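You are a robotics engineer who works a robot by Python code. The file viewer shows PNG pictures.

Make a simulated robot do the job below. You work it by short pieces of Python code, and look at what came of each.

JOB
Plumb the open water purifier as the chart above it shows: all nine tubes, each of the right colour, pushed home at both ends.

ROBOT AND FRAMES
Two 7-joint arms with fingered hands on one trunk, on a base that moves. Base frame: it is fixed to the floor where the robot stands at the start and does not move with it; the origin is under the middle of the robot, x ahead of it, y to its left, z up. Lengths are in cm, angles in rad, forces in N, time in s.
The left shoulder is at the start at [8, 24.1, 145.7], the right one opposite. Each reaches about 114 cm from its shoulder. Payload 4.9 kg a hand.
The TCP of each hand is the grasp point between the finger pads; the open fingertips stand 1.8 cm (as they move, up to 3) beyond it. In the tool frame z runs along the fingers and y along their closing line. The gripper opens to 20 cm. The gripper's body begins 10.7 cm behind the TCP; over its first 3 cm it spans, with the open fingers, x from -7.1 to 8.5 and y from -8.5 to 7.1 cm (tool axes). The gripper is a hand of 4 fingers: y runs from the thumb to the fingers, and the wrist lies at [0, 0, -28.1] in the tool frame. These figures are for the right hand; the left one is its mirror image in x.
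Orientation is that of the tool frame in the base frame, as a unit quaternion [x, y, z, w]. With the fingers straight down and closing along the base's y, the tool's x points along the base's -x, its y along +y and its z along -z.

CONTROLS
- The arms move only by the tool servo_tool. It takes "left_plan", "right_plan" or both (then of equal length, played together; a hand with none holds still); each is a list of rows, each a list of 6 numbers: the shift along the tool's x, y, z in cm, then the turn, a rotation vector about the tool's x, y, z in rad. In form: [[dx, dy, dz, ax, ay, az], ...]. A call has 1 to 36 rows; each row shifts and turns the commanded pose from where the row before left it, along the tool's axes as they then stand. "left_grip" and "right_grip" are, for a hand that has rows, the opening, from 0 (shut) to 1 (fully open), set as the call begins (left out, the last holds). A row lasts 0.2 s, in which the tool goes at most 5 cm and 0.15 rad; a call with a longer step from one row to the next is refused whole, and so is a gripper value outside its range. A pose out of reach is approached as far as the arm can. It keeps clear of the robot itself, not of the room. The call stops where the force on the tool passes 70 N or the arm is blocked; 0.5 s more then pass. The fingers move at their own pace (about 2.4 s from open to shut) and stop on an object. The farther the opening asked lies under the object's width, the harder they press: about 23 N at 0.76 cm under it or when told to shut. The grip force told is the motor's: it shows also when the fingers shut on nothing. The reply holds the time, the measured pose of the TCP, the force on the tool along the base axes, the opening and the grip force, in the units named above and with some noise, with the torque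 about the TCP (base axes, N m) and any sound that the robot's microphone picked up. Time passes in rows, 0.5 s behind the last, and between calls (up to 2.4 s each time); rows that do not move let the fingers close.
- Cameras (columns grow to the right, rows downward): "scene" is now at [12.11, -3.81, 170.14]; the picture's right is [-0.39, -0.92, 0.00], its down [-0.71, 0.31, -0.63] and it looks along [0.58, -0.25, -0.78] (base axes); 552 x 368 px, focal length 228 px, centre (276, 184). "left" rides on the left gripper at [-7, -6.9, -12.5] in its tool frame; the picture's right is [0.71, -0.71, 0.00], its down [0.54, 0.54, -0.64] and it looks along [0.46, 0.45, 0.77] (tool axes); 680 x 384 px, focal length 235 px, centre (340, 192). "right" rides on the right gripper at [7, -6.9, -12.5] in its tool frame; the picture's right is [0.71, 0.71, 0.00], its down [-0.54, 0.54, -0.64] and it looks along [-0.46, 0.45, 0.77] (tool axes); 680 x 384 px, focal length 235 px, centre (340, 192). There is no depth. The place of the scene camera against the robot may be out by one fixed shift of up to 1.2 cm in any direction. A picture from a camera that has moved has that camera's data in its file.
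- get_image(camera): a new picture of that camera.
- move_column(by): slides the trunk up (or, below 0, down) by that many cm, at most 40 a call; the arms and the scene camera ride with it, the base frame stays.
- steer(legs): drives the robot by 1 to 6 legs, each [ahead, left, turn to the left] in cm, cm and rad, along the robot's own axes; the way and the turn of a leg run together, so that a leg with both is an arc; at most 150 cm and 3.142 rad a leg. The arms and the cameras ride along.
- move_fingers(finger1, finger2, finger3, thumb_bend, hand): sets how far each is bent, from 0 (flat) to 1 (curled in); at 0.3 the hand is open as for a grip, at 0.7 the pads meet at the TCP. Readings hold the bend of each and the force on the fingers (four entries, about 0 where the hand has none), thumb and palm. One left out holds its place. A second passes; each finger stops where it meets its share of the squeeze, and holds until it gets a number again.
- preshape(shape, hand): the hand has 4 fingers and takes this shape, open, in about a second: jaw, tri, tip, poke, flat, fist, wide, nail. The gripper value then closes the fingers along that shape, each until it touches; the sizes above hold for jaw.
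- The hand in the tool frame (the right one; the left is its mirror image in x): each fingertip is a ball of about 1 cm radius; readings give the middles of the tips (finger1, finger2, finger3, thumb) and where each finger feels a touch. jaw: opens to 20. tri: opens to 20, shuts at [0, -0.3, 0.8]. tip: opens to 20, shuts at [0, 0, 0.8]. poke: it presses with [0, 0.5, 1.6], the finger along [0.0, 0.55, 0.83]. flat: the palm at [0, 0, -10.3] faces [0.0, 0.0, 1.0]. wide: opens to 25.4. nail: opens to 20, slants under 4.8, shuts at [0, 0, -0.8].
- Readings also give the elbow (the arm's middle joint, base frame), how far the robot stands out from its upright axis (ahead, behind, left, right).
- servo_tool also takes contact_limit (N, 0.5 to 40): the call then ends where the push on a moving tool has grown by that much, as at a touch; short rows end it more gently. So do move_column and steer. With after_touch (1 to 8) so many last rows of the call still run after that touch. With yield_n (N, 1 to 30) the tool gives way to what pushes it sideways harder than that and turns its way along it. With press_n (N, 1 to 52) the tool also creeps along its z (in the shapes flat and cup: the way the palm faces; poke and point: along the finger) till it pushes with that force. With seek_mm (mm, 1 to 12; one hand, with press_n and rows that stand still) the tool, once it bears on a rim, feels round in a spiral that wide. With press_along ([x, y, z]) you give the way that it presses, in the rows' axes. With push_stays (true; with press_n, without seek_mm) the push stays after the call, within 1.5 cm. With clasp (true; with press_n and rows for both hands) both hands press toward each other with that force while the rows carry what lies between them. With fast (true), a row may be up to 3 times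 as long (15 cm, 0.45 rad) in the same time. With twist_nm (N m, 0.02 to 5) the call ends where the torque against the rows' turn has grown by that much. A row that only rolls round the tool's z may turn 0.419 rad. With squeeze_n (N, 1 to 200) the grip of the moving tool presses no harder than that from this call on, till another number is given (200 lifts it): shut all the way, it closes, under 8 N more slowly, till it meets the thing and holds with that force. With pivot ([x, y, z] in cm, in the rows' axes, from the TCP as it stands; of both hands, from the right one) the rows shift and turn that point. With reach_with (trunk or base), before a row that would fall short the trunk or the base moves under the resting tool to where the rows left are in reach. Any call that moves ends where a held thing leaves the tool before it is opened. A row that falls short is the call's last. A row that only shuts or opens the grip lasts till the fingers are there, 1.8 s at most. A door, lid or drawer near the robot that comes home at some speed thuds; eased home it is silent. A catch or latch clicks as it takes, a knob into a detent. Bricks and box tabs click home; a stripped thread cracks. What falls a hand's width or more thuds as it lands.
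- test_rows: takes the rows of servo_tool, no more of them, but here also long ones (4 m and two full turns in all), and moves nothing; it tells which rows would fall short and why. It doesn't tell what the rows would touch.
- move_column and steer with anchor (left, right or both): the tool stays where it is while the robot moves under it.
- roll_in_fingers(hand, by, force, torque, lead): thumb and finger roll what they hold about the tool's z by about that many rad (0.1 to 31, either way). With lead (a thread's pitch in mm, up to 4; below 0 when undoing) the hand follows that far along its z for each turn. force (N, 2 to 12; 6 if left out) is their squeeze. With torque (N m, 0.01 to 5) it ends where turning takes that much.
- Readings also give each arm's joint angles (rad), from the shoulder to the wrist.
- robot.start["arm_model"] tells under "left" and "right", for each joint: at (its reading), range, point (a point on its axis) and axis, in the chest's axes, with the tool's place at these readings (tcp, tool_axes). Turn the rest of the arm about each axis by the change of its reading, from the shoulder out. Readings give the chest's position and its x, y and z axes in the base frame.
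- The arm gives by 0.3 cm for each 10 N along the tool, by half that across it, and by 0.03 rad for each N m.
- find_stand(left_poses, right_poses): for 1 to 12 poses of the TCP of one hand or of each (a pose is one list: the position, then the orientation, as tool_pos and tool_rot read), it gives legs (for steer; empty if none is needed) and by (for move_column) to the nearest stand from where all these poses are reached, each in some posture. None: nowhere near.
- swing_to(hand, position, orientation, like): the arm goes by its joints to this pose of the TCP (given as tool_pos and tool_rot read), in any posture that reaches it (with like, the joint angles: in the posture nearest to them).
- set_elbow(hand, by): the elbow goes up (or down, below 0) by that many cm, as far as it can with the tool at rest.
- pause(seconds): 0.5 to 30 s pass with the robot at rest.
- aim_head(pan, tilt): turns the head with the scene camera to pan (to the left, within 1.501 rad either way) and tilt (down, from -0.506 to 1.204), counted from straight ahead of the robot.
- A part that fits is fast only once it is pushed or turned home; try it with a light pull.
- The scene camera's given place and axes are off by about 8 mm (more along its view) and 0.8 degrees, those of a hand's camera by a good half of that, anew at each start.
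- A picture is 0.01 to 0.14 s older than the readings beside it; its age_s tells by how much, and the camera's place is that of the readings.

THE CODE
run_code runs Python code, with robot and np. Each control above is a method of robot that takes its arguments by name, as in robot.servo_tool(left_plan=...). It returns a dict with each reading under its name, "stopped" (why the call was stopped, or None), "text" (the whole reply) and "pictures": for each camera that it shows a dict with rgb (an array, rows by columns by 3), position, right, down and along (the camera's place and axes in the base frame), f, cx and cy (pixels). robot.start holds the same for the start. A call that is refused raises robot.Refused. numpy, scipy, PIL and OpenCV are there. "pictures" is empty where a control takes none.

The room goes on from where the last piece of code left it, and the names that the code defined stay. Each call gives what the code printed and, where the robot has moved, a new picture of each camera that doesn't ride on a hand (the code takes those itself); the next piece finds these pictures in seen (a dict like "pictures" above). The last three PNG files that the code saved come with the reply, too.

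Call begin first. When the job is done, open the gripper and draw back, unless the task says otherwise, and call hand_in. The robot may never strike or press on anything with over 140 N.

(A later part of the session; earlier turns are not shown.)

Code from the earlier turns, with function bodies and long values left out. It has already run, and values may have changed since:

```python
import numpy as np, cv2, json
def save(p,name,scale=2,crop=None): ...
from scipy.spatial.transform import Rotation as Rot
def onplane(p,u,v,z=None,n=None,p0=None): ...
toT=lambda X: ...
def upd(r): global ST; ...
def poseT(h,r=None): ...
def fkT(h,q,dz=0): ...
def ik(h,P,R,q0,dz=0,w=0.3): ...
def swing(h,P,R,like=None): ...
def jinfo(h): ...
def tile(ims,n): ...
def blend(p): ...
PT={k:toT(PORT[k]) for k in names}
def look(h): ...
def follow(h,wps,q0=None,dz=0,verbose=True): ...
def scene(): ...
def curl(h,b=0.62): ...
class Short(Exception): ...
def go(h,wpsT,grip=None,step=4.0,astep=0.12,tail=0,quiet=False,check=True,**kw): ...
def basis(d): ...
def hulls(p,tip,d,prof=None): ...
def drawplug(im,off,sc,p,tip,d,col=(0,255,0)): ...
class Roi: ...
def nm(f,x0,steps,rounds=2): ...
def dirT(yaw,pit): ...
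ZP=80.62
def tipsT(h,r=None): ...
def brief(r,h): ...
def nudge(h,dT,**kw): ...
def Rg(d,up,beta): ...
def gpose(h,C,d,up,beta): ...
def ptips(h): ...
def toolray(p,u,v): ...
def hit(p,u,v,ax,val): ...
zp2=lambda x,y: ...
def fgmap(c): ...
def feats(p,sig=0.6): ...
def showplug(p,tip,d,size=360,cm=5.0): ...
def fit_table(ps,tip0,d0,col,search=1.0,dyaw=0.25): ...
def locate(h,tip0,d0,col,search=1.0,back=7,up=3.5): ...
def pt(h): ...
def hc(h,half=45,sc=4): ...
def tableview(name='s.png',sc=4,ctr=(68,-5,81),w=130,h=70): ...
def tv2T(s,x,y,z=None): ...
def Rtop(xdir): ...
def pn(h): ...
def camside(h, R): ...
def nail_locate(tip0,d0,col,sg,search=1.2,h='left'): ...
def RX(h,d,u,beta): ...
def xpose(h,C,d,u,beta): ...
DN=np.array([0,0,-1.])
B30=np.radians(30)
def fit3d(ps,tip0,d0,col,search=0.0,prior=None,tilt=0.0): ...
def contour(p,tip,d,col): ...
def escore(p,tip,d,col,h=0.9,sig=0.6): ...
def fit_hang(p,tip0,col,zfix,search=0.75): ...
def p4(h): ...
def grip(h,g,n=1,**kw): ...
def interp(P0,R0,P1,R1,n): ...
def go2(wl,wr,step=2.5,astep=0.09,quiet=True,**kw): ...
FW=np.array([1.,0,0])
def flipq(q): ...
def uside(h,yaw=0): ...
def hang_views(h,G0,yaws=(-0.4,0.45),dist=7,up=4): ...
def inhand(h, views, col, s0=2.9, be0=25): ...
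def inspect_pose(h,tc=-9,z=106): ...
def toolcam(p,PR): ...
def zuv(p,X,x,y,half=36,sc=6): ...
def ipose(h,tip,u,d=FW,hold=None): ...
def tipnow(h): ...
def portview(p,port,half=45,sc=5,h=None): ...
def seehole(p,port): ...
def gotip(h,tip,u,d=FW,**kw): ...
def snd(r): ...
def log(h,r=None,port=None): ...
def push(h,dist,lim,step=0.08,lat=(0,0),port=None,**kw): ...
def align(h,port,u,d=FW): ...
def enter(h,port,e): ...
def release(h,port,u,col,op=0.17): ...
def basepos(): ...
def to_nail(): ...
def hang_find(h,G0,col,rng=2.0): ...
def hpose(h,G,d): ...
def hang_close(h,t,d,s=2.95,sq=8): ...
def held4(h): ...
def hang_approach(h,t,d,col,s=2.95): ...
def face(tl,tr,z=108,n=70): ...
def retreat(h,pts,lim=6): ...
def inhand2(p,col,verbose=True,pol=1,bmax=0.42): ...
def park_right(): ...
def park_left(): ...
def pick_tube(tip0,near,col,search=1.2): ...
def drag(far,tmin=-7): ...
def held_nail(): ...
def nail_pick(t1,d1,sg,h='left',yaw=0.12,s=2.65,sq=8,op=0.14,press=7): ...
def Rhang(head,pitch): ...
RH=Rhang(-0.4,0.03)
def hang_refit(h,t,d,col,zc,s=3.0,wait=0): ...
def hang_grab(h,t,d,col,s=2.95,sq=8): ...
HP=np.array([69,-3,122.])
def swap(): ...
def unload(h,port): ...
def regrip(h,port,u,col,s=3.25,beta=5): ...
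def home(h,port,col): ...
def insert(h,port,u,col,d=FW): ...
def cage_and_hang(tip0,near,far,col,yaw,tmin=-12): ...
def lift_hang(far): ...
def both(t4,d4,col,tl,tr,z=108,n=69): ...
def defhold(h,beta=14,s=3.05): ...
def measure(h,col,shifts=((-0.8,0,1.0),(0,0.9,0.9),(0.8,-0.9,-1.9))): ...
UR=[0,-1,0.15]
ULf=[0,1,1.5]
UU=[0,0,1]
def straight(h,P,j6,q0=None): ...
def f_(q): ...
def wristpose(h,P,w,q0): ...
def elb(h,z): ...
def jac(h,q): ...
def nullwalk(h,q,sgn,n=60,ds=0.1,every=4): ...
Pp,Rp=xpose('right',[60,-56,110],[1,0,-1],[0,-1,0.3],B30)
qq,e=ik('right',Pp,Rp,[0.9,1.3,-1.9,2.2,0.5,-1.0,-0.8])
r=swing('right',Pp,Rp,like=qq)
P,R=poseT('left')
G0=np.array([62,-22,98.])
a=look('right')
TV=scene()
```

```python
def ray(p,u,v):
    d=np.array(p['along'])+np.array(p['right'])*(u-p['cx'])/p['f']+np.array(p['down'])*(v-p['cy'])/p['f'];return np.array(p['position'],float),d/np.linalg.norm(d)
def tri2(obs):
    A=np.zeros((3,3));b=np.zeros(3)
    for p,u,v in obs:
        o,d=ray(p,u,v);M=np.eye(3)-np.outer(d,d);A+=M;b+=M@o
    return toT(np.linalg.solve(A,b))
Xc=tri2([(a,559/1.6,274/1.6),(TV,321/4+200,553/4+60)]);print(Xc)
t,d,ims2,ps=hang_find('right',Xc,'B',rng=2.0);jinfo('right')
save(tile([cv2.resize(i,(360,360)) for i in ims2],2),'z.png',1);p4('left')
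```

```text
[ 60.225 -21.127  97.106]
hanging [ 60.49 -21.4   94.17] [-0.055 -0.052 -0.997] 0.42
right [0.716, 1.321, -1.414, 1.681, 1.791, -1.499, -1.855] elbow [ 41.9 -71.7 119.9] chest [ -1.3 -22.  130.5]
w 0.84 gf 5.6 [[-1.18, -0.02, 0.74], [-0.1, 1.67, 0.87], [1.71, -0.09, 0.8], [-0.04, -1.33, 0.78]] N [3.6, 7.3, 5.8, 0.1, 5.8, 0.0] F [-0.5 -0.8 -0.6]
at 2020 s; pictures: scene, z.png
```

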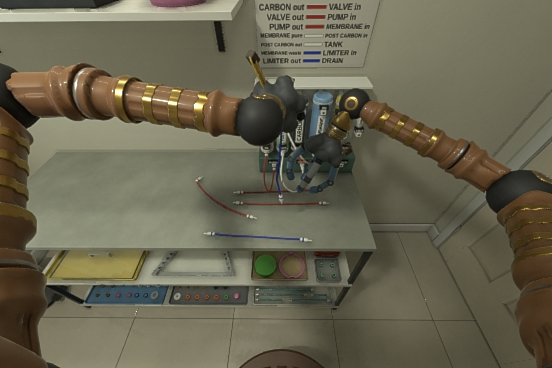

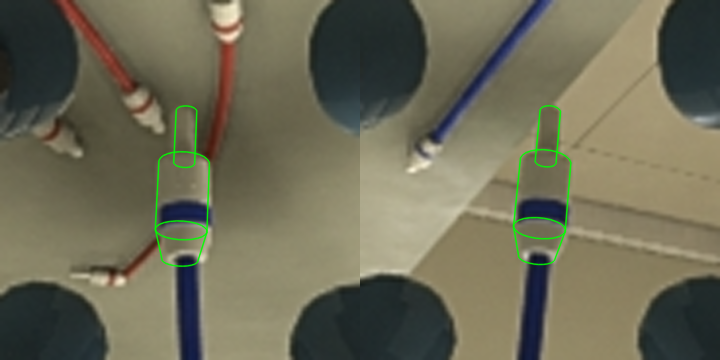

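```python
ok,ims3=hang_grab('right',t,d,'B',s=3.05);print(ok);jinfo('right')
assert ok
wr=[xpose('right',[61,-25,104],[1,0,-1],[0,-1,0.3],B30),xpose('right',[64,-30,106],FW,[0,-1,1],np.radians(15)),xpose('right',[67,-42,102],FW,[0,-1,0.6],np.radians(12))]
wl=[xpose('left',[69,-15,122],FW,[0,1,2],np.radians(20)),xpose('left',[68,-14,115],FW,[0,1,2],np.radians(15)),xpose('left',[67,-26,112],FW,[0,1,2],np.radians(12))]
print(follow('right',wr),follow('left',wl))
save(tile([cv2.resize(i,(360,360)) for i in ims3],2),'z.png',1)
```

```text
refit [ 60.57 -21.07  94.13] [-0.014 -0.038 -0.999] 0.6 grip centre off [-0.08  0.4   0.17]
refit [ 60.57 -21.04  94.14] [-0.004 -0.056 -0.998] 0.61 grip centre off [0.02 0.12 0.12]
w 1.39 gf 8.0 [[1.38, 0.13, 0.71], [-0.03, 1.35, 0.76], [-1.45, 0.01, 0.68], [0.01, -1.5, 0.72]] N [6.6, 5.7, 6.1, 0.0, 5.2, 0.0] F [1.1 0.3 0.8]
True
right [0.764, 1.229, -1.51, 1.943, 1.508, -1.218, -1.23] elbow [ 39.7 -72.1 115.5] chest [ -1.3 -22.  130.4]
[ 61. -25. 105.] [ 0.96  1.26 -1.6   2.36  0.82 -1.12 -1.33] 0.01 [ 34. -78. 117.]
[ 63. -30. 106.] [ 0.94  1.2  -2.02  2.45 -0.38 -1.41 -1.61] 0.01 [ 33. -77. 113.]
[ 66. -42. 102.] [ 1.33  1.12 -2.11  2.34 -0.58 -0.96 -1.35] 0.01 [ 19. -83. 109.]
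[ 68. -15. 122.] [ 0.78  1.63 -1.59  2.42  0.33 -1.46 -1.84] 0.01 [ 41.  31. 133.]
[ 67. -14. 115.] [ 0.78  1.48 -1.79  2.44  0.01 -1.54 -1.82] 0.01 [ 40.  31. 125.]
[ 66. -26. 112.] [ 0.47  1.23 -1.74  2.28 -0.19 -1.74 -1.95] 0.01 [ 45.  18. 115.]
(array([ 1.334,  1.123, -2.114,  2.337, -0.584, -0.965, -1.345]), np.float64(0.012226330569253279)) (array([ 0.466,  1.229, -1.739,  2.277, -0.194, -1.739, -1.954]), np.float64(0.009003995078752386))
at 2029 s; pictures: scene, z.png
```

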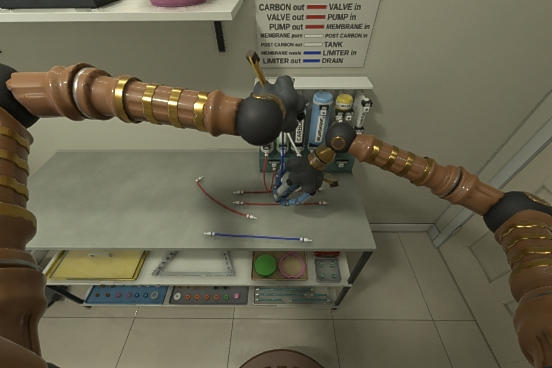

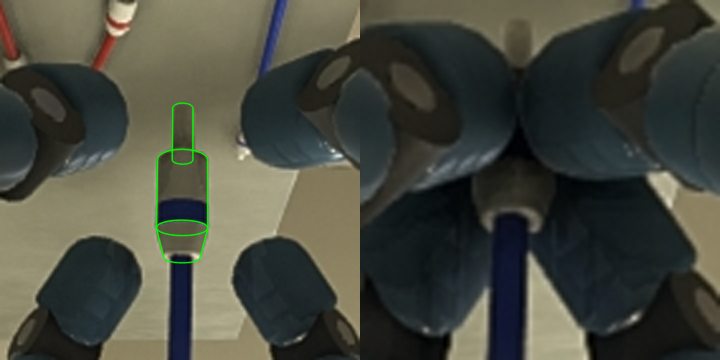

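```python
go2(wl,wr,step=1.6,astep=0.07);p4('left');p4('right');jinfo('left');jinfo('right')
defhold('left');defhold('right')
print('left to L_IN');print(follow('left',[ipose('left',[75,-30,110],UU),ipose('left',[76,-53,116],UU),ipose('left',PT['L_IN']+[1.6,0,0],UU)]))
print(basepos())
```

```text
w 0.75 gf 5.7 [[-1.24, -0.06, 0.79], [-0.1, 1.67, 0.87], [1.71, -0.09, 0.8], [-0.02, -1.21, 0.88]] N [3.1, 7.7, 5.3, 0.0, 6.7, 0.0] F [ 0.7 -0.6 -0.9]
w 1.39 gf 7.4 [[1.38, 0.13, 0.71], [-0.03, 1.35, 0.76], [-1.45, 0.01, 0.68], [0.01, -1.5, 0.72]] N [6.4, 5.2, 6.1, 0.0, 4.4, 0.0] F [-1.5 -0.4  0.1]
left [0.403, 1.503, -1.888, 2.293, -0.033, -1.784, -1.644] elbow [ 48.4  16.4 126.3] chest [ -1.5 -22.2 130.8]
right [1.169, 1.354, -2.208, 2.349, -0.618, -1.15, -1.077] elbow [ 26.  -84.5 118.6] chest [ -1.5 -22.2 130.8]
left to L_IN
[ 71. -30. 110.] [ 0.23  1.59 -1.91  2.05  0.17 -1.74 -1.99] 0.01 [ 50.   9. 130.]
[ 72. -53. 116.] [-0.25  1.65 -1.83  1.52  0.37 -1.68 -2.06] 0.0 [ 48. -13. 133.]
[ 87. -53. 114.] [-0.29  1.55 -1.8   1.08  0.3  -1.32 -2.2 ] 0.0 [ 47. -15. 129.]
(array([-0.292,  1.552, -1.802,  1.08 ,  0.296, -1.32 , -2.196]), np.float64(0.007174439358914772))
(array([ -1.6, -22.1]), -0.252)
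at 2038 s; pictures: scene
```

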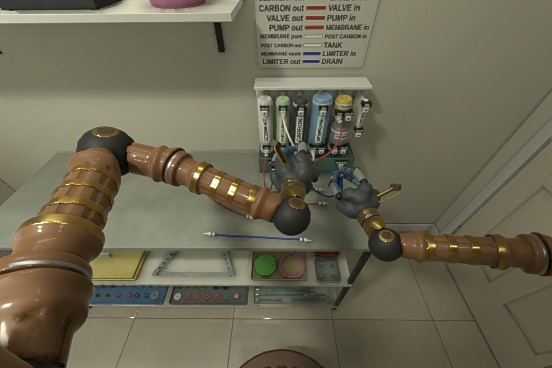

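```python
go2([ipose('left',[73,-30,109],ULf),ipose('left',[74,-30,108],ULf)],[ipose('right',[76,-48,94],UR),ipose('right',[82,-46,91.5],UR)],step=1.3,astep=0.07)
p4('left');p4('right');jinfo('right')
im=measure('right','B',shifts=((0,0,-1.2),(0,-1.2,-0.8),(0,1.2,2.0)))
a=look('right');save(a,'h.png',1.5)
save(tile([cv2.resize(i,(450,450)) for i in [im,hc('right',45,5),hc('left',45,5)]],3),'z.png',1)
```

```text
w 0.82 gf 6.0 [[-1.24, -0.06, 0.79], [-0.1, 1.67, 0.87], [1.71, -0.09, 0.8], [0.05, -1.12, 0.79]] N [3.8, 7.4, 5.4, 0.0, 5.4, 0.1] F [1.4 0.7 0.3]
w 1.4 gf 7.4 [[1.38, 0.13, 0.71], [0.05, 1.41, 0.61], [-1.45, 0.01, 0.68], [0.01, -1.5, 0.72]] N [6.3, 5.1, 6.1, 0.0, 4.5, 0.0] F [-0.5  0.3 -0.1]
right [1.194, 1.089, -2.108, 1.843, -0.984, -0.703, -0.466] elbow [ 23.9 -80.9 107.6] chest [ -1.4 -22.2 130.7]
right hold s 3.27 beta [16.6 -0.3] off -0.06 tip [ 0.56 -0.73  3.86] score 3.8
at 2046 s; pictures: scene, h.png, z.png
```

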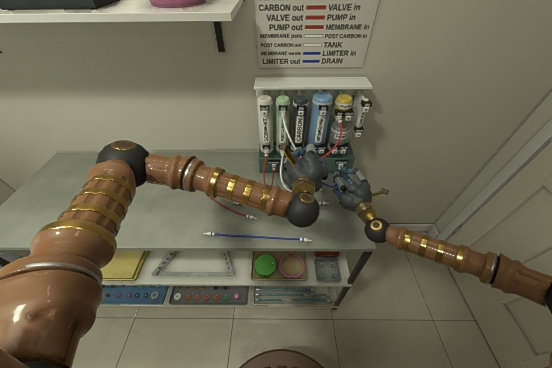

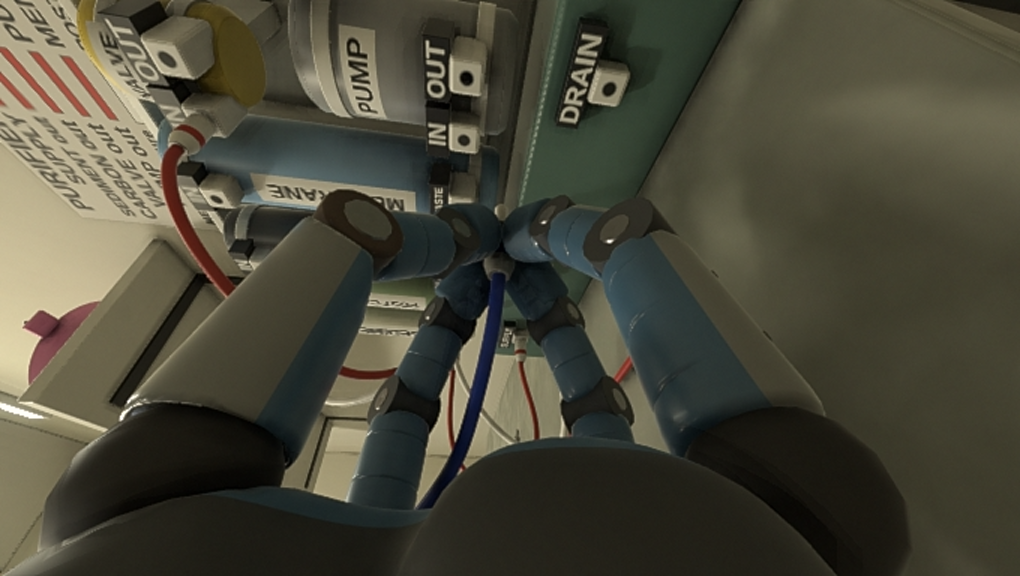

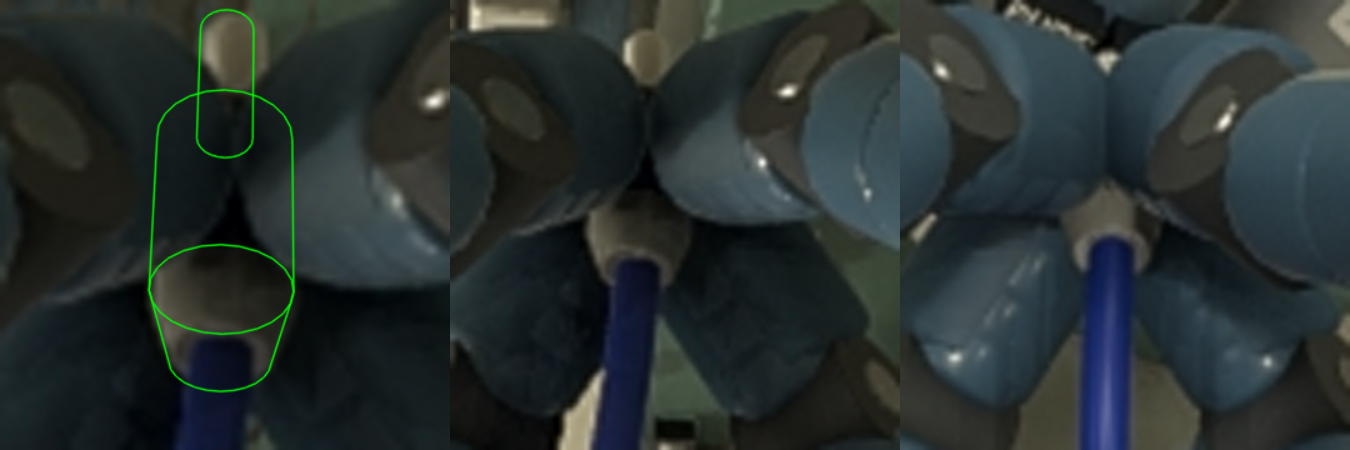

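```python
im=measure('left','B',shifts=((0,0,1.2),(0,-1.2,0.5),(0,1.2,-1.7)));p4('left')
save(tile([cv2.resize(i,(500,500)) for i in [im,hc('left',45,6)]],2),'z.png',1)
```

```text
left hold s 3.34 beta [ 5.9 -1.3] off 0.15 tip [-0.09 -0.16  4.12] score 4.96
w 0.78 gf 6.0 [[-1.26, -0.04, 0.72], [-0.1, 1.67, 0.87], [1.69, 0.01, 0.81], [0.05, -1.12, 0.79]] N [3.2, 7.6, 5.1, 0.0, 6.0, 0.0] F [-0.5  0.1 -0.2]
at 2050 s; pictures: scene, z.png
```

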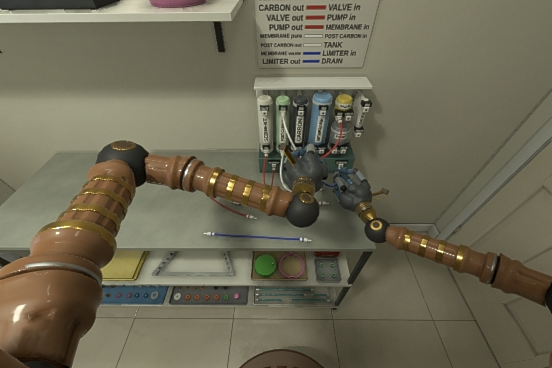

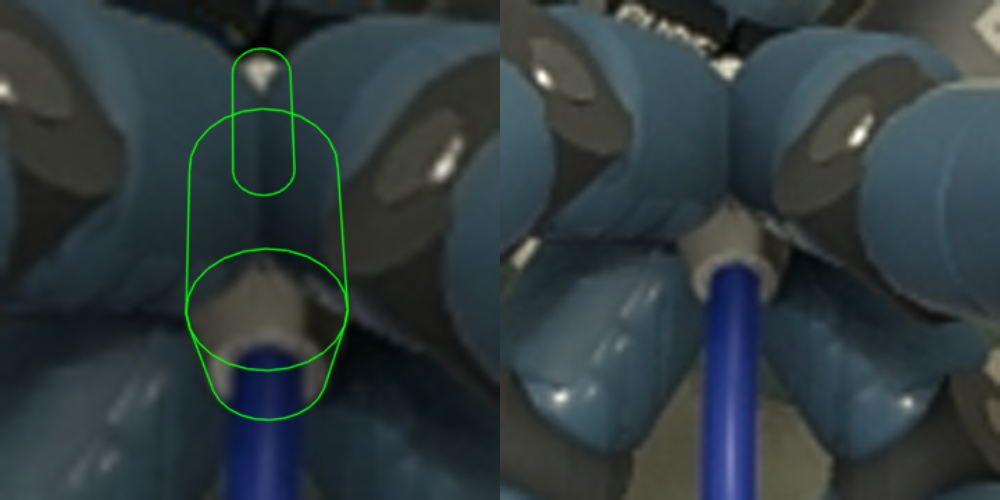

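```python
go2([ipose('left',[75,-28,108],ULf),ipose('left',[75,-26,108],ULf)],[ipose('right',[83.5,-43,92.8],UR),ipose('right',PT['WASTE']-[4.5,0,0],UR)],step=1.0)
p4('right');p4('left')
a=look('right');save(a,'h.png',1.5)
save(tile([portview(a,'WASTE',45,5,'right'),hc('left',45,5)],2),'z.png',1)
```

```text
w 1.27 gf 7.2 [[1.41, -0.02, 0.81], [-0.02, 1.4, 0.69], [-1.53, 0.0, 0.7], [0.01, -1.5, 0.72]] N [6.5, 4.8, 6.4, 0.0, 5.2, 0.0] F [0.1 0.8 0. ]
w 0.78 gf 5.3 [[-1.26, -0.04, 0.72], [-0.1, 1.67, 0.87], [1.69, 0.01, 0.81], [0.05, -1.12, 0.79]] N [3.3, 7.1, 5.8, 0.0, 5.7, 0.1] F [0.3 0.2 0.1]
at 2053 s; pictures: scene, h.png, z.png
```

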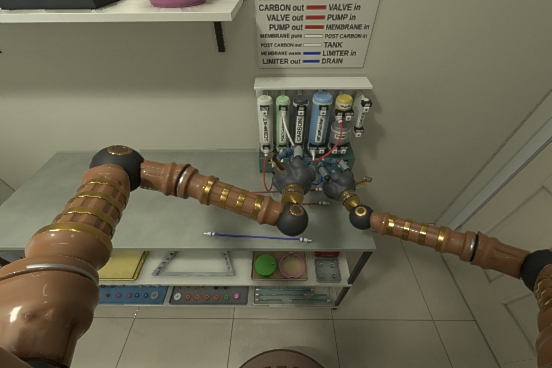

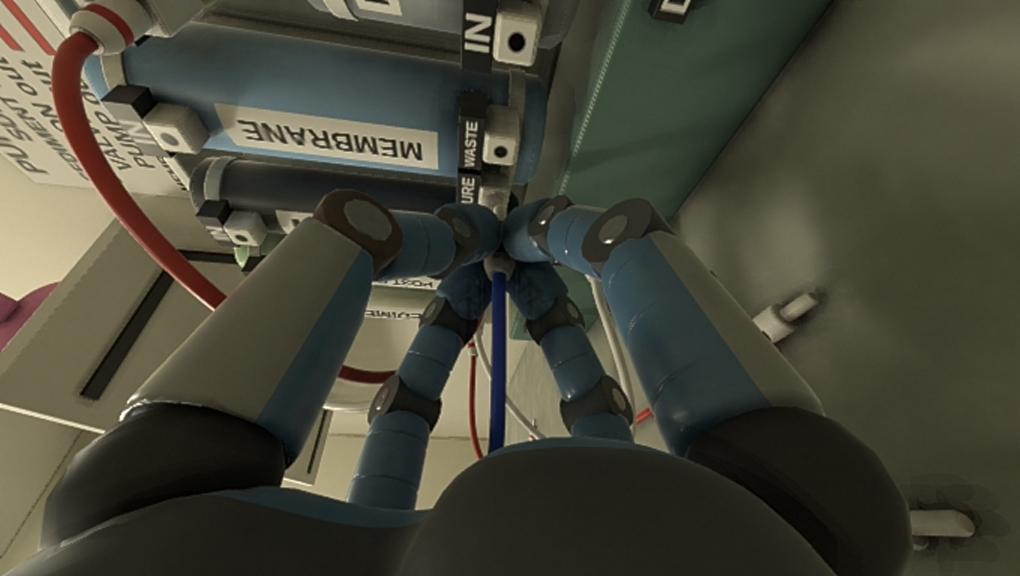

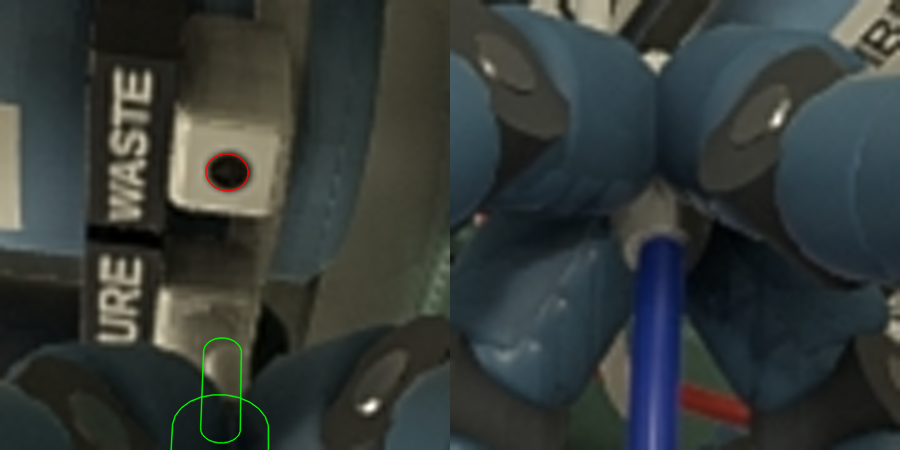

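```python
ims=insert('right','WASTE',UR,'B')
save(tile([cv2.resize(i,(400,400)) for i in ims],len(ims)),'z.png',1)
save(look('right'),'h.png',1.5);p4('left')
```

```text
WASTE hole off [ 0.   -0.11 -0.07] 103 0.39 hole-tip [ 1.51 -0.07  0.13] F [-0.4  0.2 -0.4]
depth 0.75 lat [-0.24 -0.  ] F [-0.  -0.2  0.6] N [7.6, 5.3, 7.8, 0.0, 5.5, 0.0] tipsz [0.72 0.52 0.71 0.67] ['stopped in row 17 (right hand): the force on the tool changed by as mu']
depth 0.7 lat [-0.34 -0.07] F [-3.7 -0.4  0.7] N [13.7, 11.9, 13.6, 0.0, 12.6, 0.1] tipsz [0.72 0.58 0.67 0.67] []
depth 0.98 lat [-0.28  0.07] F [-4.3  0.1  1.1] N [13.8, 11.9, 13.8, 0.1, 12.5, 0.0] tipsz [0.72 0.58 0.67 0.67] []
depth 1.15 lat [-0.25  0.02] F [-8.8 -1.4 -0.3] N [14.9, 12.7, 14.1, 0.0, 13.1, 0.1] tipsz [0.72 0.58 0.67 0.67] []
depth 1.27 lat [-0.17 -0.14] F [-11.5  -1.4   0.3] N [15.2, 13.2, 14.8, 0.0, 14.5, 0.0] tipsz [0.72 0.58 0.67 0.75] []
depth 1.68 lat [-0.19 -0.02] F [-8.6 -0.9 -0.1] N [15.6, 13.0, 14.5, 0.1, 14.3, 0.0] tipsz [0.72 0.58 0.67 0.75] ['heard: snap']
depth 1.72 lat [-0.21 -0.02] F [-9.6  0.1  0.8] N [15.3, 13.1, 14.7, 0.0, 14.3, 0.0] tipsz [0.72 0.58 0.67 0.75] []
depth 1.65 lat [-0.22 -0.05] F [1.1 1.4 1. ] N [13.1, 11.6, 12.4, 0.0, 12.9, 0.1] tipsz [0.65 0.58 0.71 0.71] []
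depth 1.53 lat [-0.13  0.02] F [7.5 1.3 1.5] N [12.6, 10.8, 11.8, 0.1, 12.2, 0.0] tipsz [0.65 0.58 0.63 0.71] []
PULL 7.5 ok True
seen depth [ 1.41 -0.   -0.03] 0.23
w 0.73 gf 5.2 [[-1.26, -0.02, 0.73], [-0.1, 1.67, 0.87], [1.8, 0.07, 0.83], [0.05, -1.12, 0.79]] N [3.3, 7.5, 5.8, 0.0, 6.3, 0.1] F [ 0.6 -0.2 -0.2]
at 2079 s; pictures: scene, z.png, h.png
```

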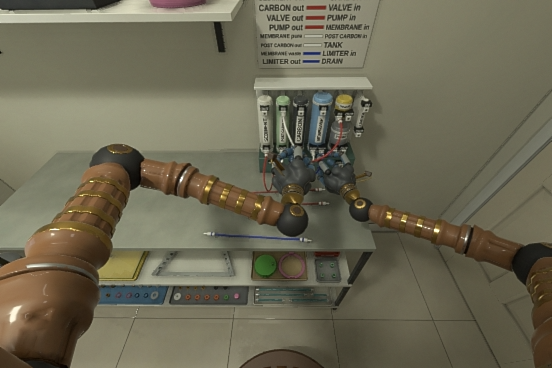

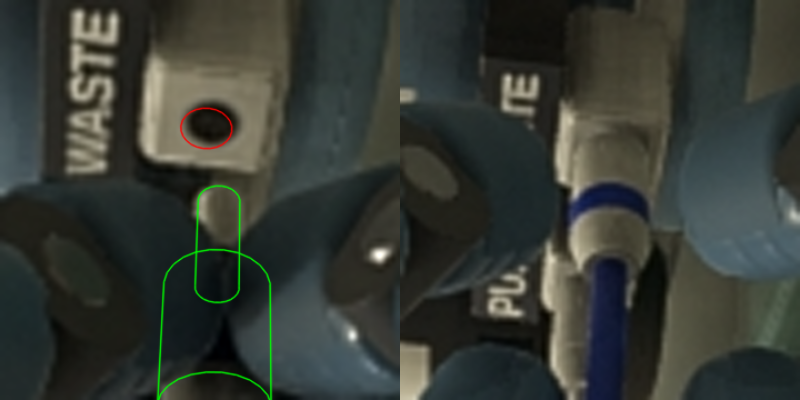

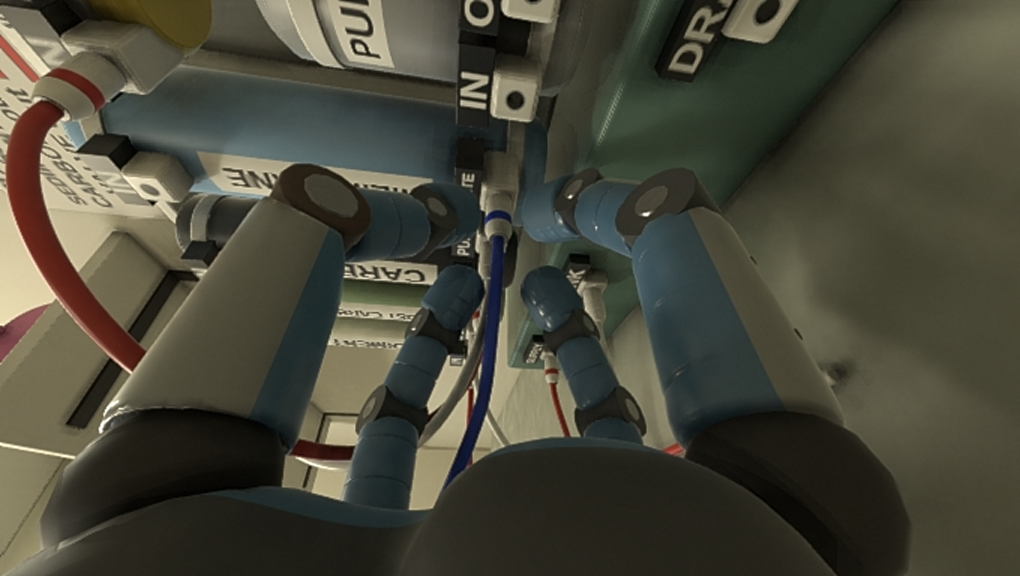

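```python
retreat('right',[(-3,-2,0),(-7,-8,0),(-16,-30,6)])
go('left',[ipose('left',[74,-36,106.5],[0,0.5,1]),ipose('left',[74.5,-46,106],[0,0.2,1]),ipose('left',[76,-53,106.5],UU),ipose('left',[81,-53.5,110],UU),ipose('left',PT['L_IN']-[5,0,0],UU)],step=1.0,astep=0.06,quiet=True)
p4('left');jinfo('left')
im=measure('left','B')
a=look('left');save(a,'h.png',1.5)
save(tile([cv2.resize(i,(450,450)) for i in [im,portview(a,'L_IN',55,4,'left'),hc('left',45,5)]],3),'z.png',1)
```

```text
w 0.81 gf 5.8 [[-1.19, 0.02, 0.66], [-0.1, 1.67, 0.87], [1.8, 0.07, 0.83], [0.05, -1.12, 0.79]] N [3.7, 7.2, 5.6, 0.0, 5.5, 0.0] F [-0.5 -0.1 -0.7]
left [-0.241, 1.532, -1.843, 1.351, 0.113, -1.543, -2.077] elbow [ 48.1 -12.5 128.5] chest [ -1.5 -22.5 131.1]
left hold s 3.59 beta [ 9.  -1.2] off 0.02 tip [-0.3  -0.22  4.3 ] score 4.21
at 2101 s; pictures: scene, h.png, z.png
```

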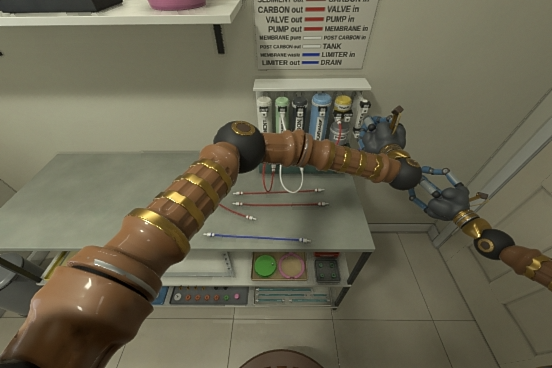

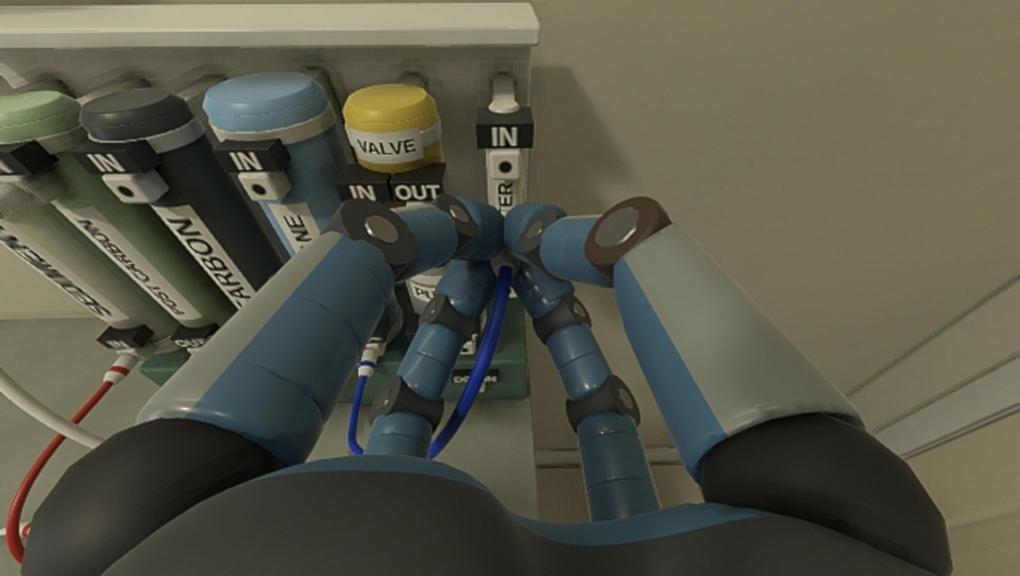

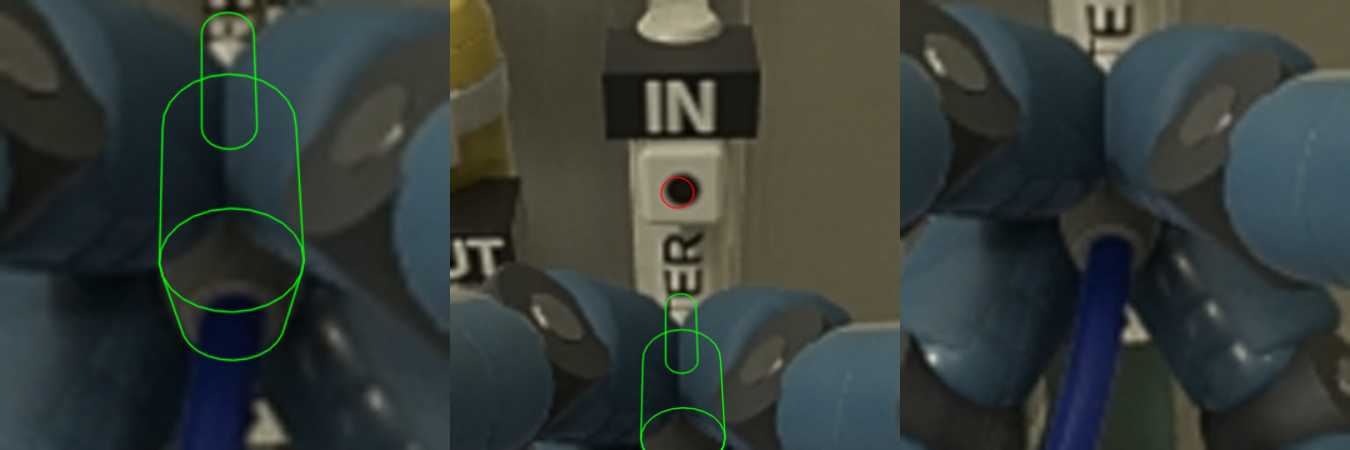

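```python
im=measure('left','B',shifts=((0,-2.2,-0.5),(0,-0.5,-0.8),(0,2.7,1.3)))
save(cv2.resize(im,(600,600)),'z.png',1);p4('left')
```

```text
left hold s 3.54 beta [ 5.9 -1.2] off 0.05 tip [-0.13 -0.1   4.27] score 4.05
w 0.8 gf 6.0 [[-1.19, 0.02, 0.66], [-0.07, 1.63, 0.77], [1.75, 0.04, 0.79], [0.05, -1.12, 0.79]] N [2.9, 7.1, 5.3, 0.0, 5.7, 0.1] F [ 0.5 -0.5  0.9]
at 2105 s; pictures: scene, z.png
```

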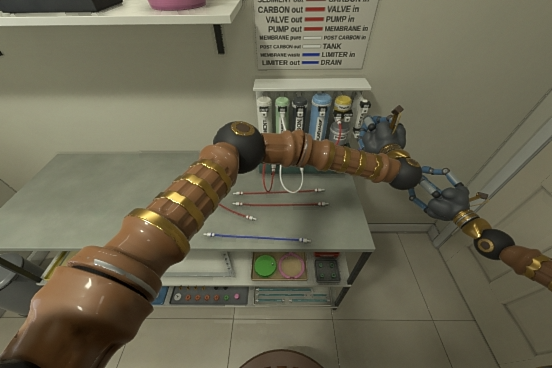

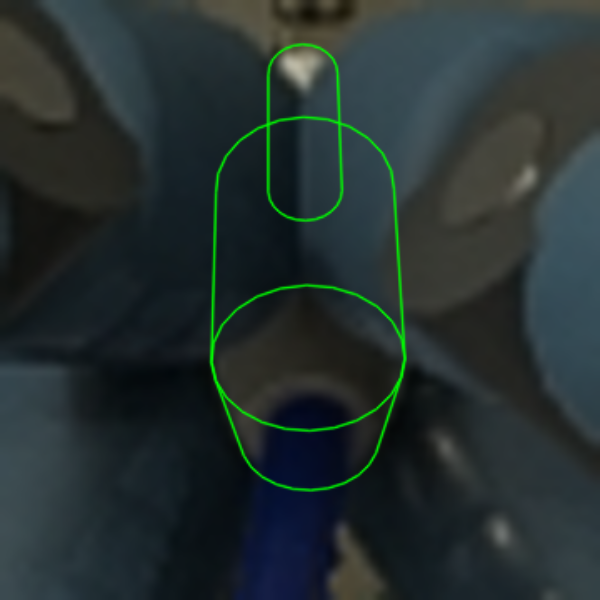

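```python
ims=insert('left','L_IN',UU,'B')
save(tile([cv2.resize(i,(400,400)) for i in ims],len(ims)),'z.png',1)
save(look('left'),'h.png',1.5)
```

```text
L_IN hole off [ 0.   -0.1   0.11] 105 0.39 hole-tip [1.36 0.12 0.09] F [ 0.2 -0.1  0.1]
depth 0.56 lat [-0.    0.13] F [-4.4  0.1  0.3] N [5.6, 10.1, 7.8, 0.0, 8.7, 0.0] tipsz [0.66 0.77 0.82 0.79] []
depth 1.0 lat [-0.08  0.18] F [-5.5  0.6  0. ] N [5.7, 10.2, 7.7, 0.0, 8.4, 0.1] tipsz [0.66 0.89 0.8  0.79] []
depth 1.19 lat [-0.02  0.16] F [-7.5 -0.4 -1.4] N [10.9, 17.1, 14.0, 0.0, 14.8, 0.0] tipsz [0.72 0.89 0.8  0.72] []
depth 1.15 lat [-0.1   0.14] F [-9.4  0.9  0.6] N [11.9, 18.1, 15.3, 0.0, 15.2, 0.0] tipsz [0.72 0.89 0.8  0.86] []
depth 1.54 lat [0.02 0.15] F [-8.2 -0.1  0. ] N [11.3, 18.1, 15.7, 0.1, 15.3, 0.0] tipsz [0.72 0.89 0.8  0.86] ['heard: snap']
depth 1.58 lat [-0.    0.17] F [-9.5 -0.6 -1.5] N [11.2, 18.7, 15.5, 0.1, 15.2, 0.1] tipsz [0.72 0.89 0.8  0.86] []
depth 1.54 lat [0.05 0.12] F [ 1.4 -1.7  0.6] N [10.0, 16.5, 14.5, 0.1, 14.8, 0.0] tipsz [0.72 0.89 0.8  0.86] []
depth 1.54 lat [0.01 0.16] F [ 3.2 -2.3  1.6] N [9.6, 15.8, 14.6, 0.1, 14.4, 0.1] tipsz [0.72 0.89 0.8  0.86] []
depth 1.51 lat [0.03 0.17] F [ 6.8 -2.6  1. ] N [9.0, 15.6, 14.2, 0.1, 14.6, 0.0] tipsz [0.72 0.89 0.8  0.86] []
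PULL 6.8 ok True
seen depth [ 1.85 -0.01  0.  ] 0.29
at 2130 s; pictures: scene, z.png, h.png
```

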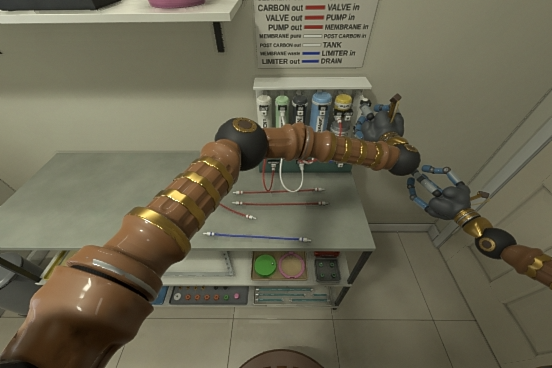

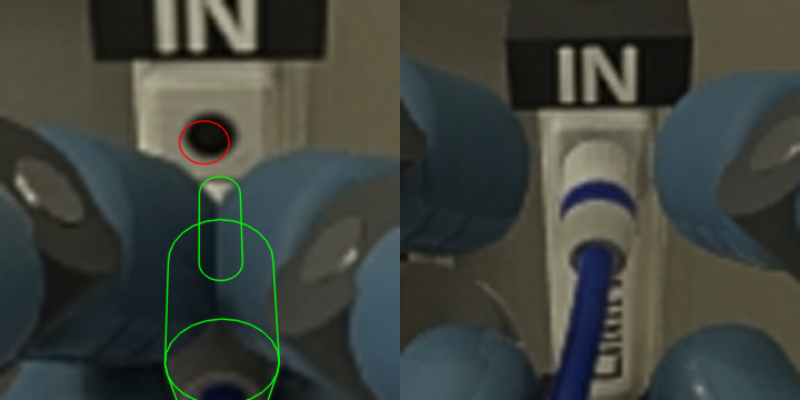

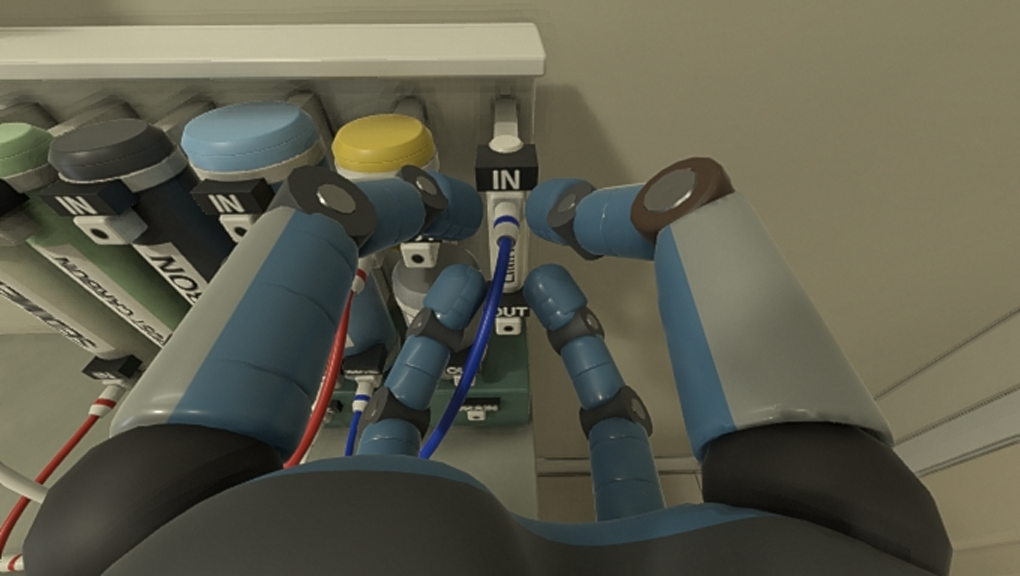

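```python
retreat('left',[(-2.5,0,3),(-7,0,10),(-16,15,12),(-16,50,8)])
park_left();park_right();jinfo('left');jinfo('right')
TV=tableview(ctr=(68,-14,90),w=120,h=90)
```

```text
left [1.223, 1.517, -1.452, 1.801, 1.543, -1.696, -1.007] elbow [ 24.9  42.9 129.1] chest [ -1.5 -22.  131. ]
right [1.51, 2.103, -1.944, 2.244, -0.682, 0.206, 0.347] elbow [ 12.8 -85.  152.3] chest [ -1.5 -22.  131. ]
at 2147 s; pictures: scene, s.png
```

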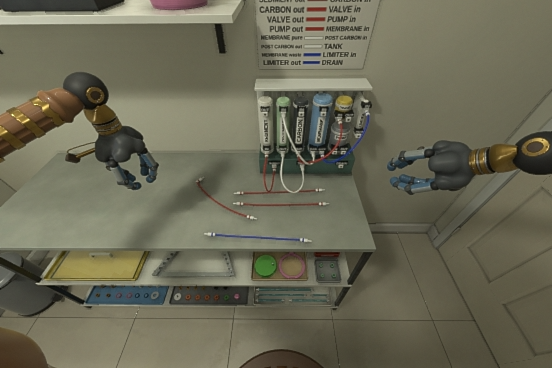

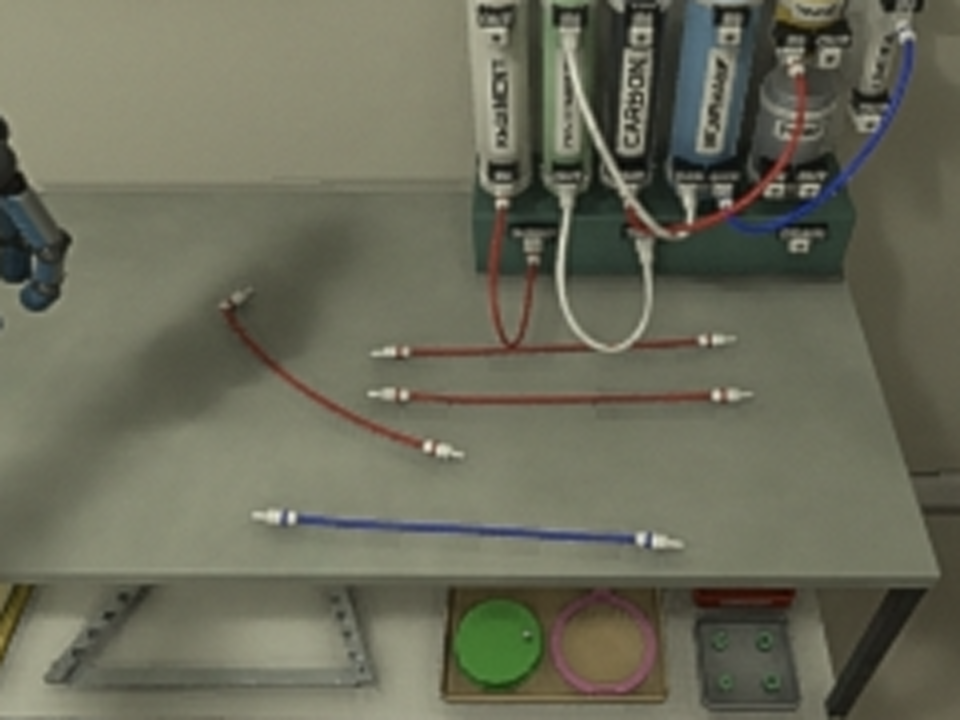

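```python
QPR=[1.566,1.129,-1.311,2.251,1.477,-1.227,-2.189]
def park_right():
    Pp,Rp=xpose('right',[60,-56,110],[1,0,-1],[0,-1,0.3],B30);swing('right',Pp,Rp,like=QPR)
park_right()
for px in [(252,290),(228,304),(245,333),(270,362),(320,400),(425,445)]: print(tv2T(TV,*px).round(1))
print(HP,RH)
```

```text
right t 2152.7 posT [ 59.58 -56.46 110.48] F [0.2 0.3 0.1] ff [0.0, 0.1, 0.0, 0.0, 0.0, 0.1] 
[1.564, 1.094, -1.307, 2.246, 1.457, -1.25, -2.203] [ 10.66  -86.364 111.73 ]
[87.5 15.2 80.6]
[85.2 17.5 80.6]
[80.5 14.4 80.6]
[76.2 10.7 80.6]
[70.8  4.2 80.6]
[64.9 -7.6 80.6]
[ 69.  -3. 122.] [[ 0.389  0.028  0.921]
 [ 0.921 -0.012 -0.389]
 [ 0.     1.    -0.03 ]]
at 2153 s; pictures: scene
```

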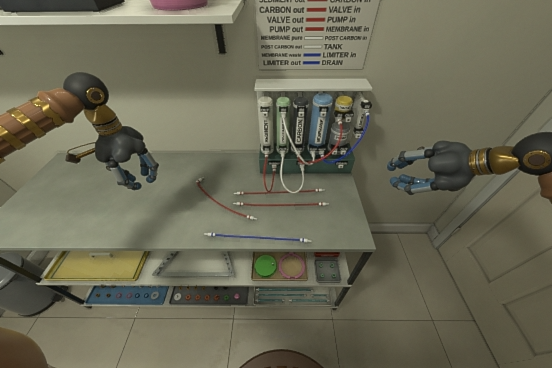

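```python
to_nail()
d0=np.array([0.82,0.57,0]);C0=np.array([81.3,14.9,ZP]);R0=Rtop(d0)
print(follow('left',[(C0+[0,0,14],R0),(C0+[0,0,0],R0)]))
go('left',[(C0+[0,0,15],R0),(C0-camside('left',R0)*2.0+[0,0,6],R0)],quiet=True,step=2.5)
a=look('left');save(a,'h.png',1.6);jinfo('left')
```

```text
[81. 15. 95.] [ 0.7   1.49 -1.65  1.13  1.53 -1.47 -0.53] 0.0 [ 42.  28. 127.]
[81. 15. 81.] [ 0.65  1.32 -1.71  0.98  1.43 -1.32 -0.6 ] 0.0 [ 43.  25. 119.]
(array([ 0.647,  1.319, -1.706,  0.98 ,  1.431, -1.323, -0.6  ]), np.float64(0.0032108289549384835))
left [0.651, 1.333, -1.564, 1.005, 1.365, -1.445, -0.602] elbow [ 43.2  24.8 120.4] chest [ -1.4 -22.1 131.1]
at 2164 s; pictures: scene, h.png
```

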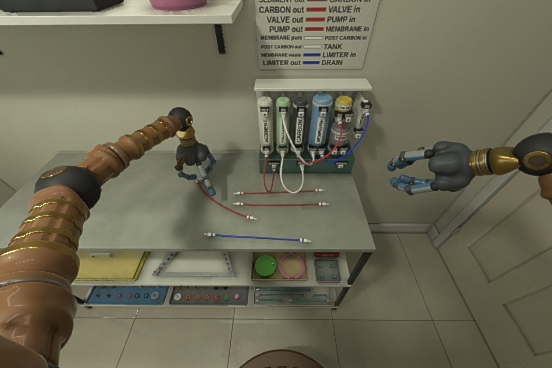

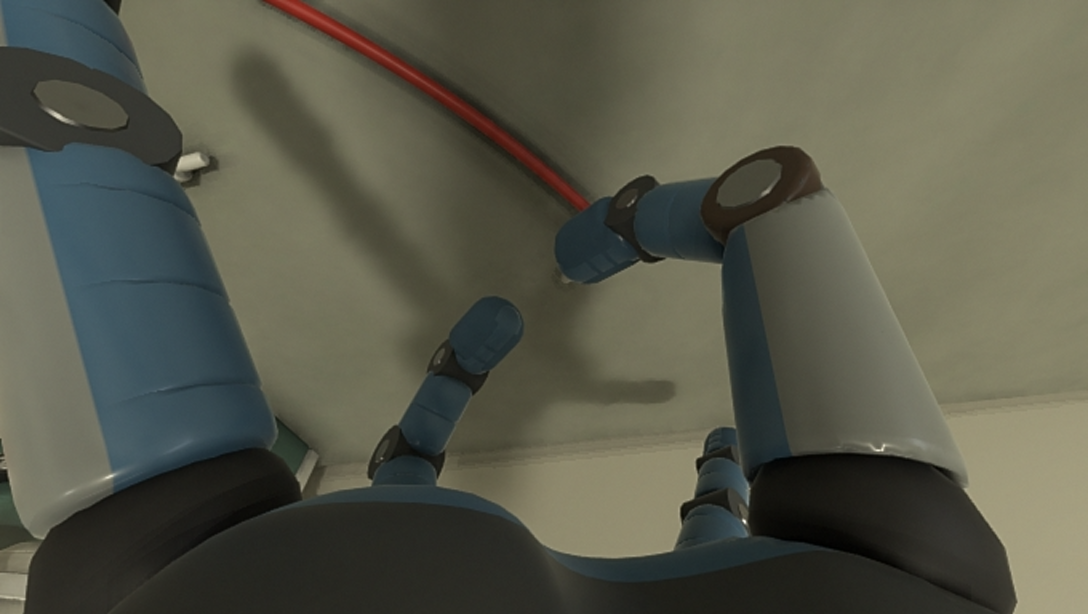

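```python
def tubepts(p,col,z=ZP-0.3):
    m=feats(p)[col]>0.45;v,u=np.nonzero(m)
    return np.array([toT(onplane(p,x,y,z=z)) for x,y in zip(u,v)])
X1=np.array([toT(onplane(a,x/1.6,y/1.6,z=ZP-0.3)) for x,y in [(290,5),(380,53),(470,113),(530,160),(578,203)]]);print(X1.round(2))
nudge('left',[2.5,3.5,1],step=1.5);b=look('left');save(b,'h.png',1.6)
```

```text
[[73.05  6.92 80.32]
 [75.12  9.62 80.32]
 [77.95 12.56 80.32]
 [80.49 14.79 80.32]
 [83.12 16.81 80.32]]
at 2165 s; pictures: scene, h.png
```

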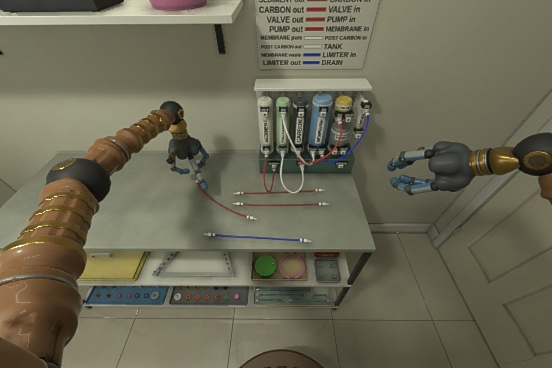

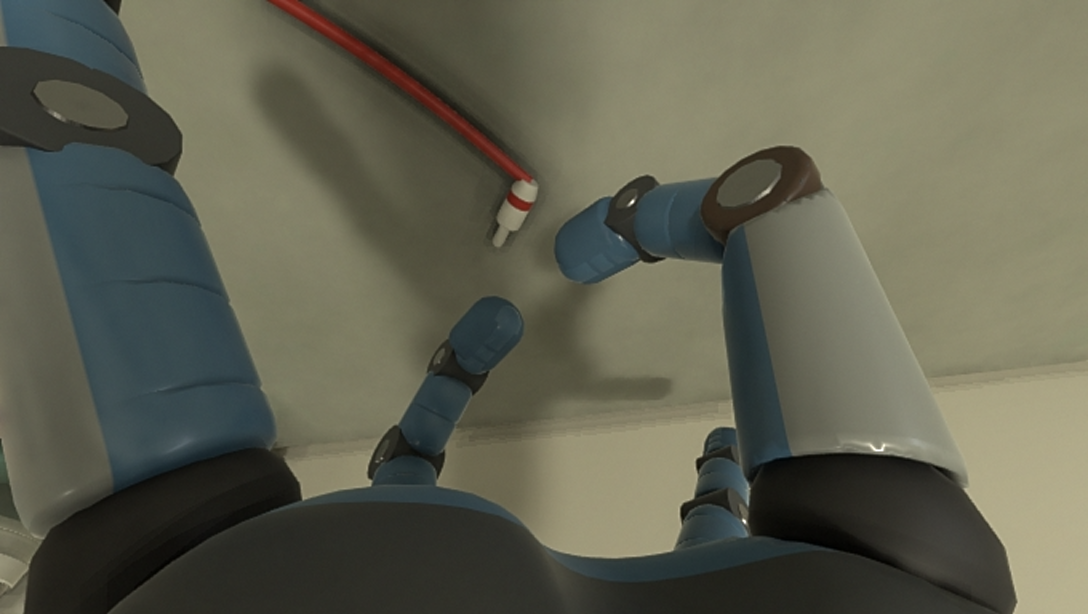

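```python
X2=np.array([toT(onplane(b,x/1.6,y/1.6,z=ZP-0.25)) for x,y in [(380,63),(440,110),(485,144),(527,178)]]);print(X2.round(2))
d1=X2[3]-X2[1];d1[2]=0;d1/=np.linalg.norm(d1);C=X2[3]-3.2*d1;print(C,d1)
Rk=Rot.from_euler('z',-0.14).as_matrix()@Rtop(d1);print('side fingers',(C-14.5*Rk[:,0]).round(1),(C+14.5*Rk[:,0]).round(1))
ims=nail_pick(C+6.2*d1,d1,1,yaw=-0.14,op=0.12,s=6.2,sq=6,press=4)
save(tile([cv2.resize(i,(360,360)) for i in ims],len(ims)),'z.png',1)
```

```text
[[78.15 12.58 80.37]
 [80.4  14.49 80.37]
 [82.27 16.14 80.37]
 [84.33 17.83 80.37]]
[81.889 15.754 80.37 ] [0.762 0.648 0.   ]
side fingers [69.6  8.  80.4] [94.1 23.5 80.4]
left t 2170.4 posT [81.72 15.7  80.2 ] F [0.2 0.5 0.1] ff [0.0, 0.0, 0.1, 0.0, 0.1, 0.0] STOP
   > stopped in row 11 (left hand): the force on the tool changed by as much as was asked; the commanded pose now lies on the row's line, as far along as the tool got
w 2.4 gf 0.1 f2 [-0.04  2.07 -0.77] th [-0.02 -2.2  -0.83] N [0.1, 3.0, 0.0, 0.1, 1.6, 0.0] F [ 0.1 -1.1  4.5] z 80.18
w 0.0 gf 6.1 f2 [-0.02  1.06 -0.71] th [ 0.06 -0.85 -0.79] N [3.4, 0.0, 3.5, 0.1, 0.2, 0.0] F [-1.2  0.3  7.2] z 80.12
w 0.0 gf 6.6 f2 [-0.02  1.06 -0.71] th [ 0.06 -0.85 -0.79] N [0.0, 0.0, 0.1, 0.0, 0.0, 0.0] F [-0.5  0.4 -0.7] z 83.02
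at 2179 s; pictures: scene, z.png
```

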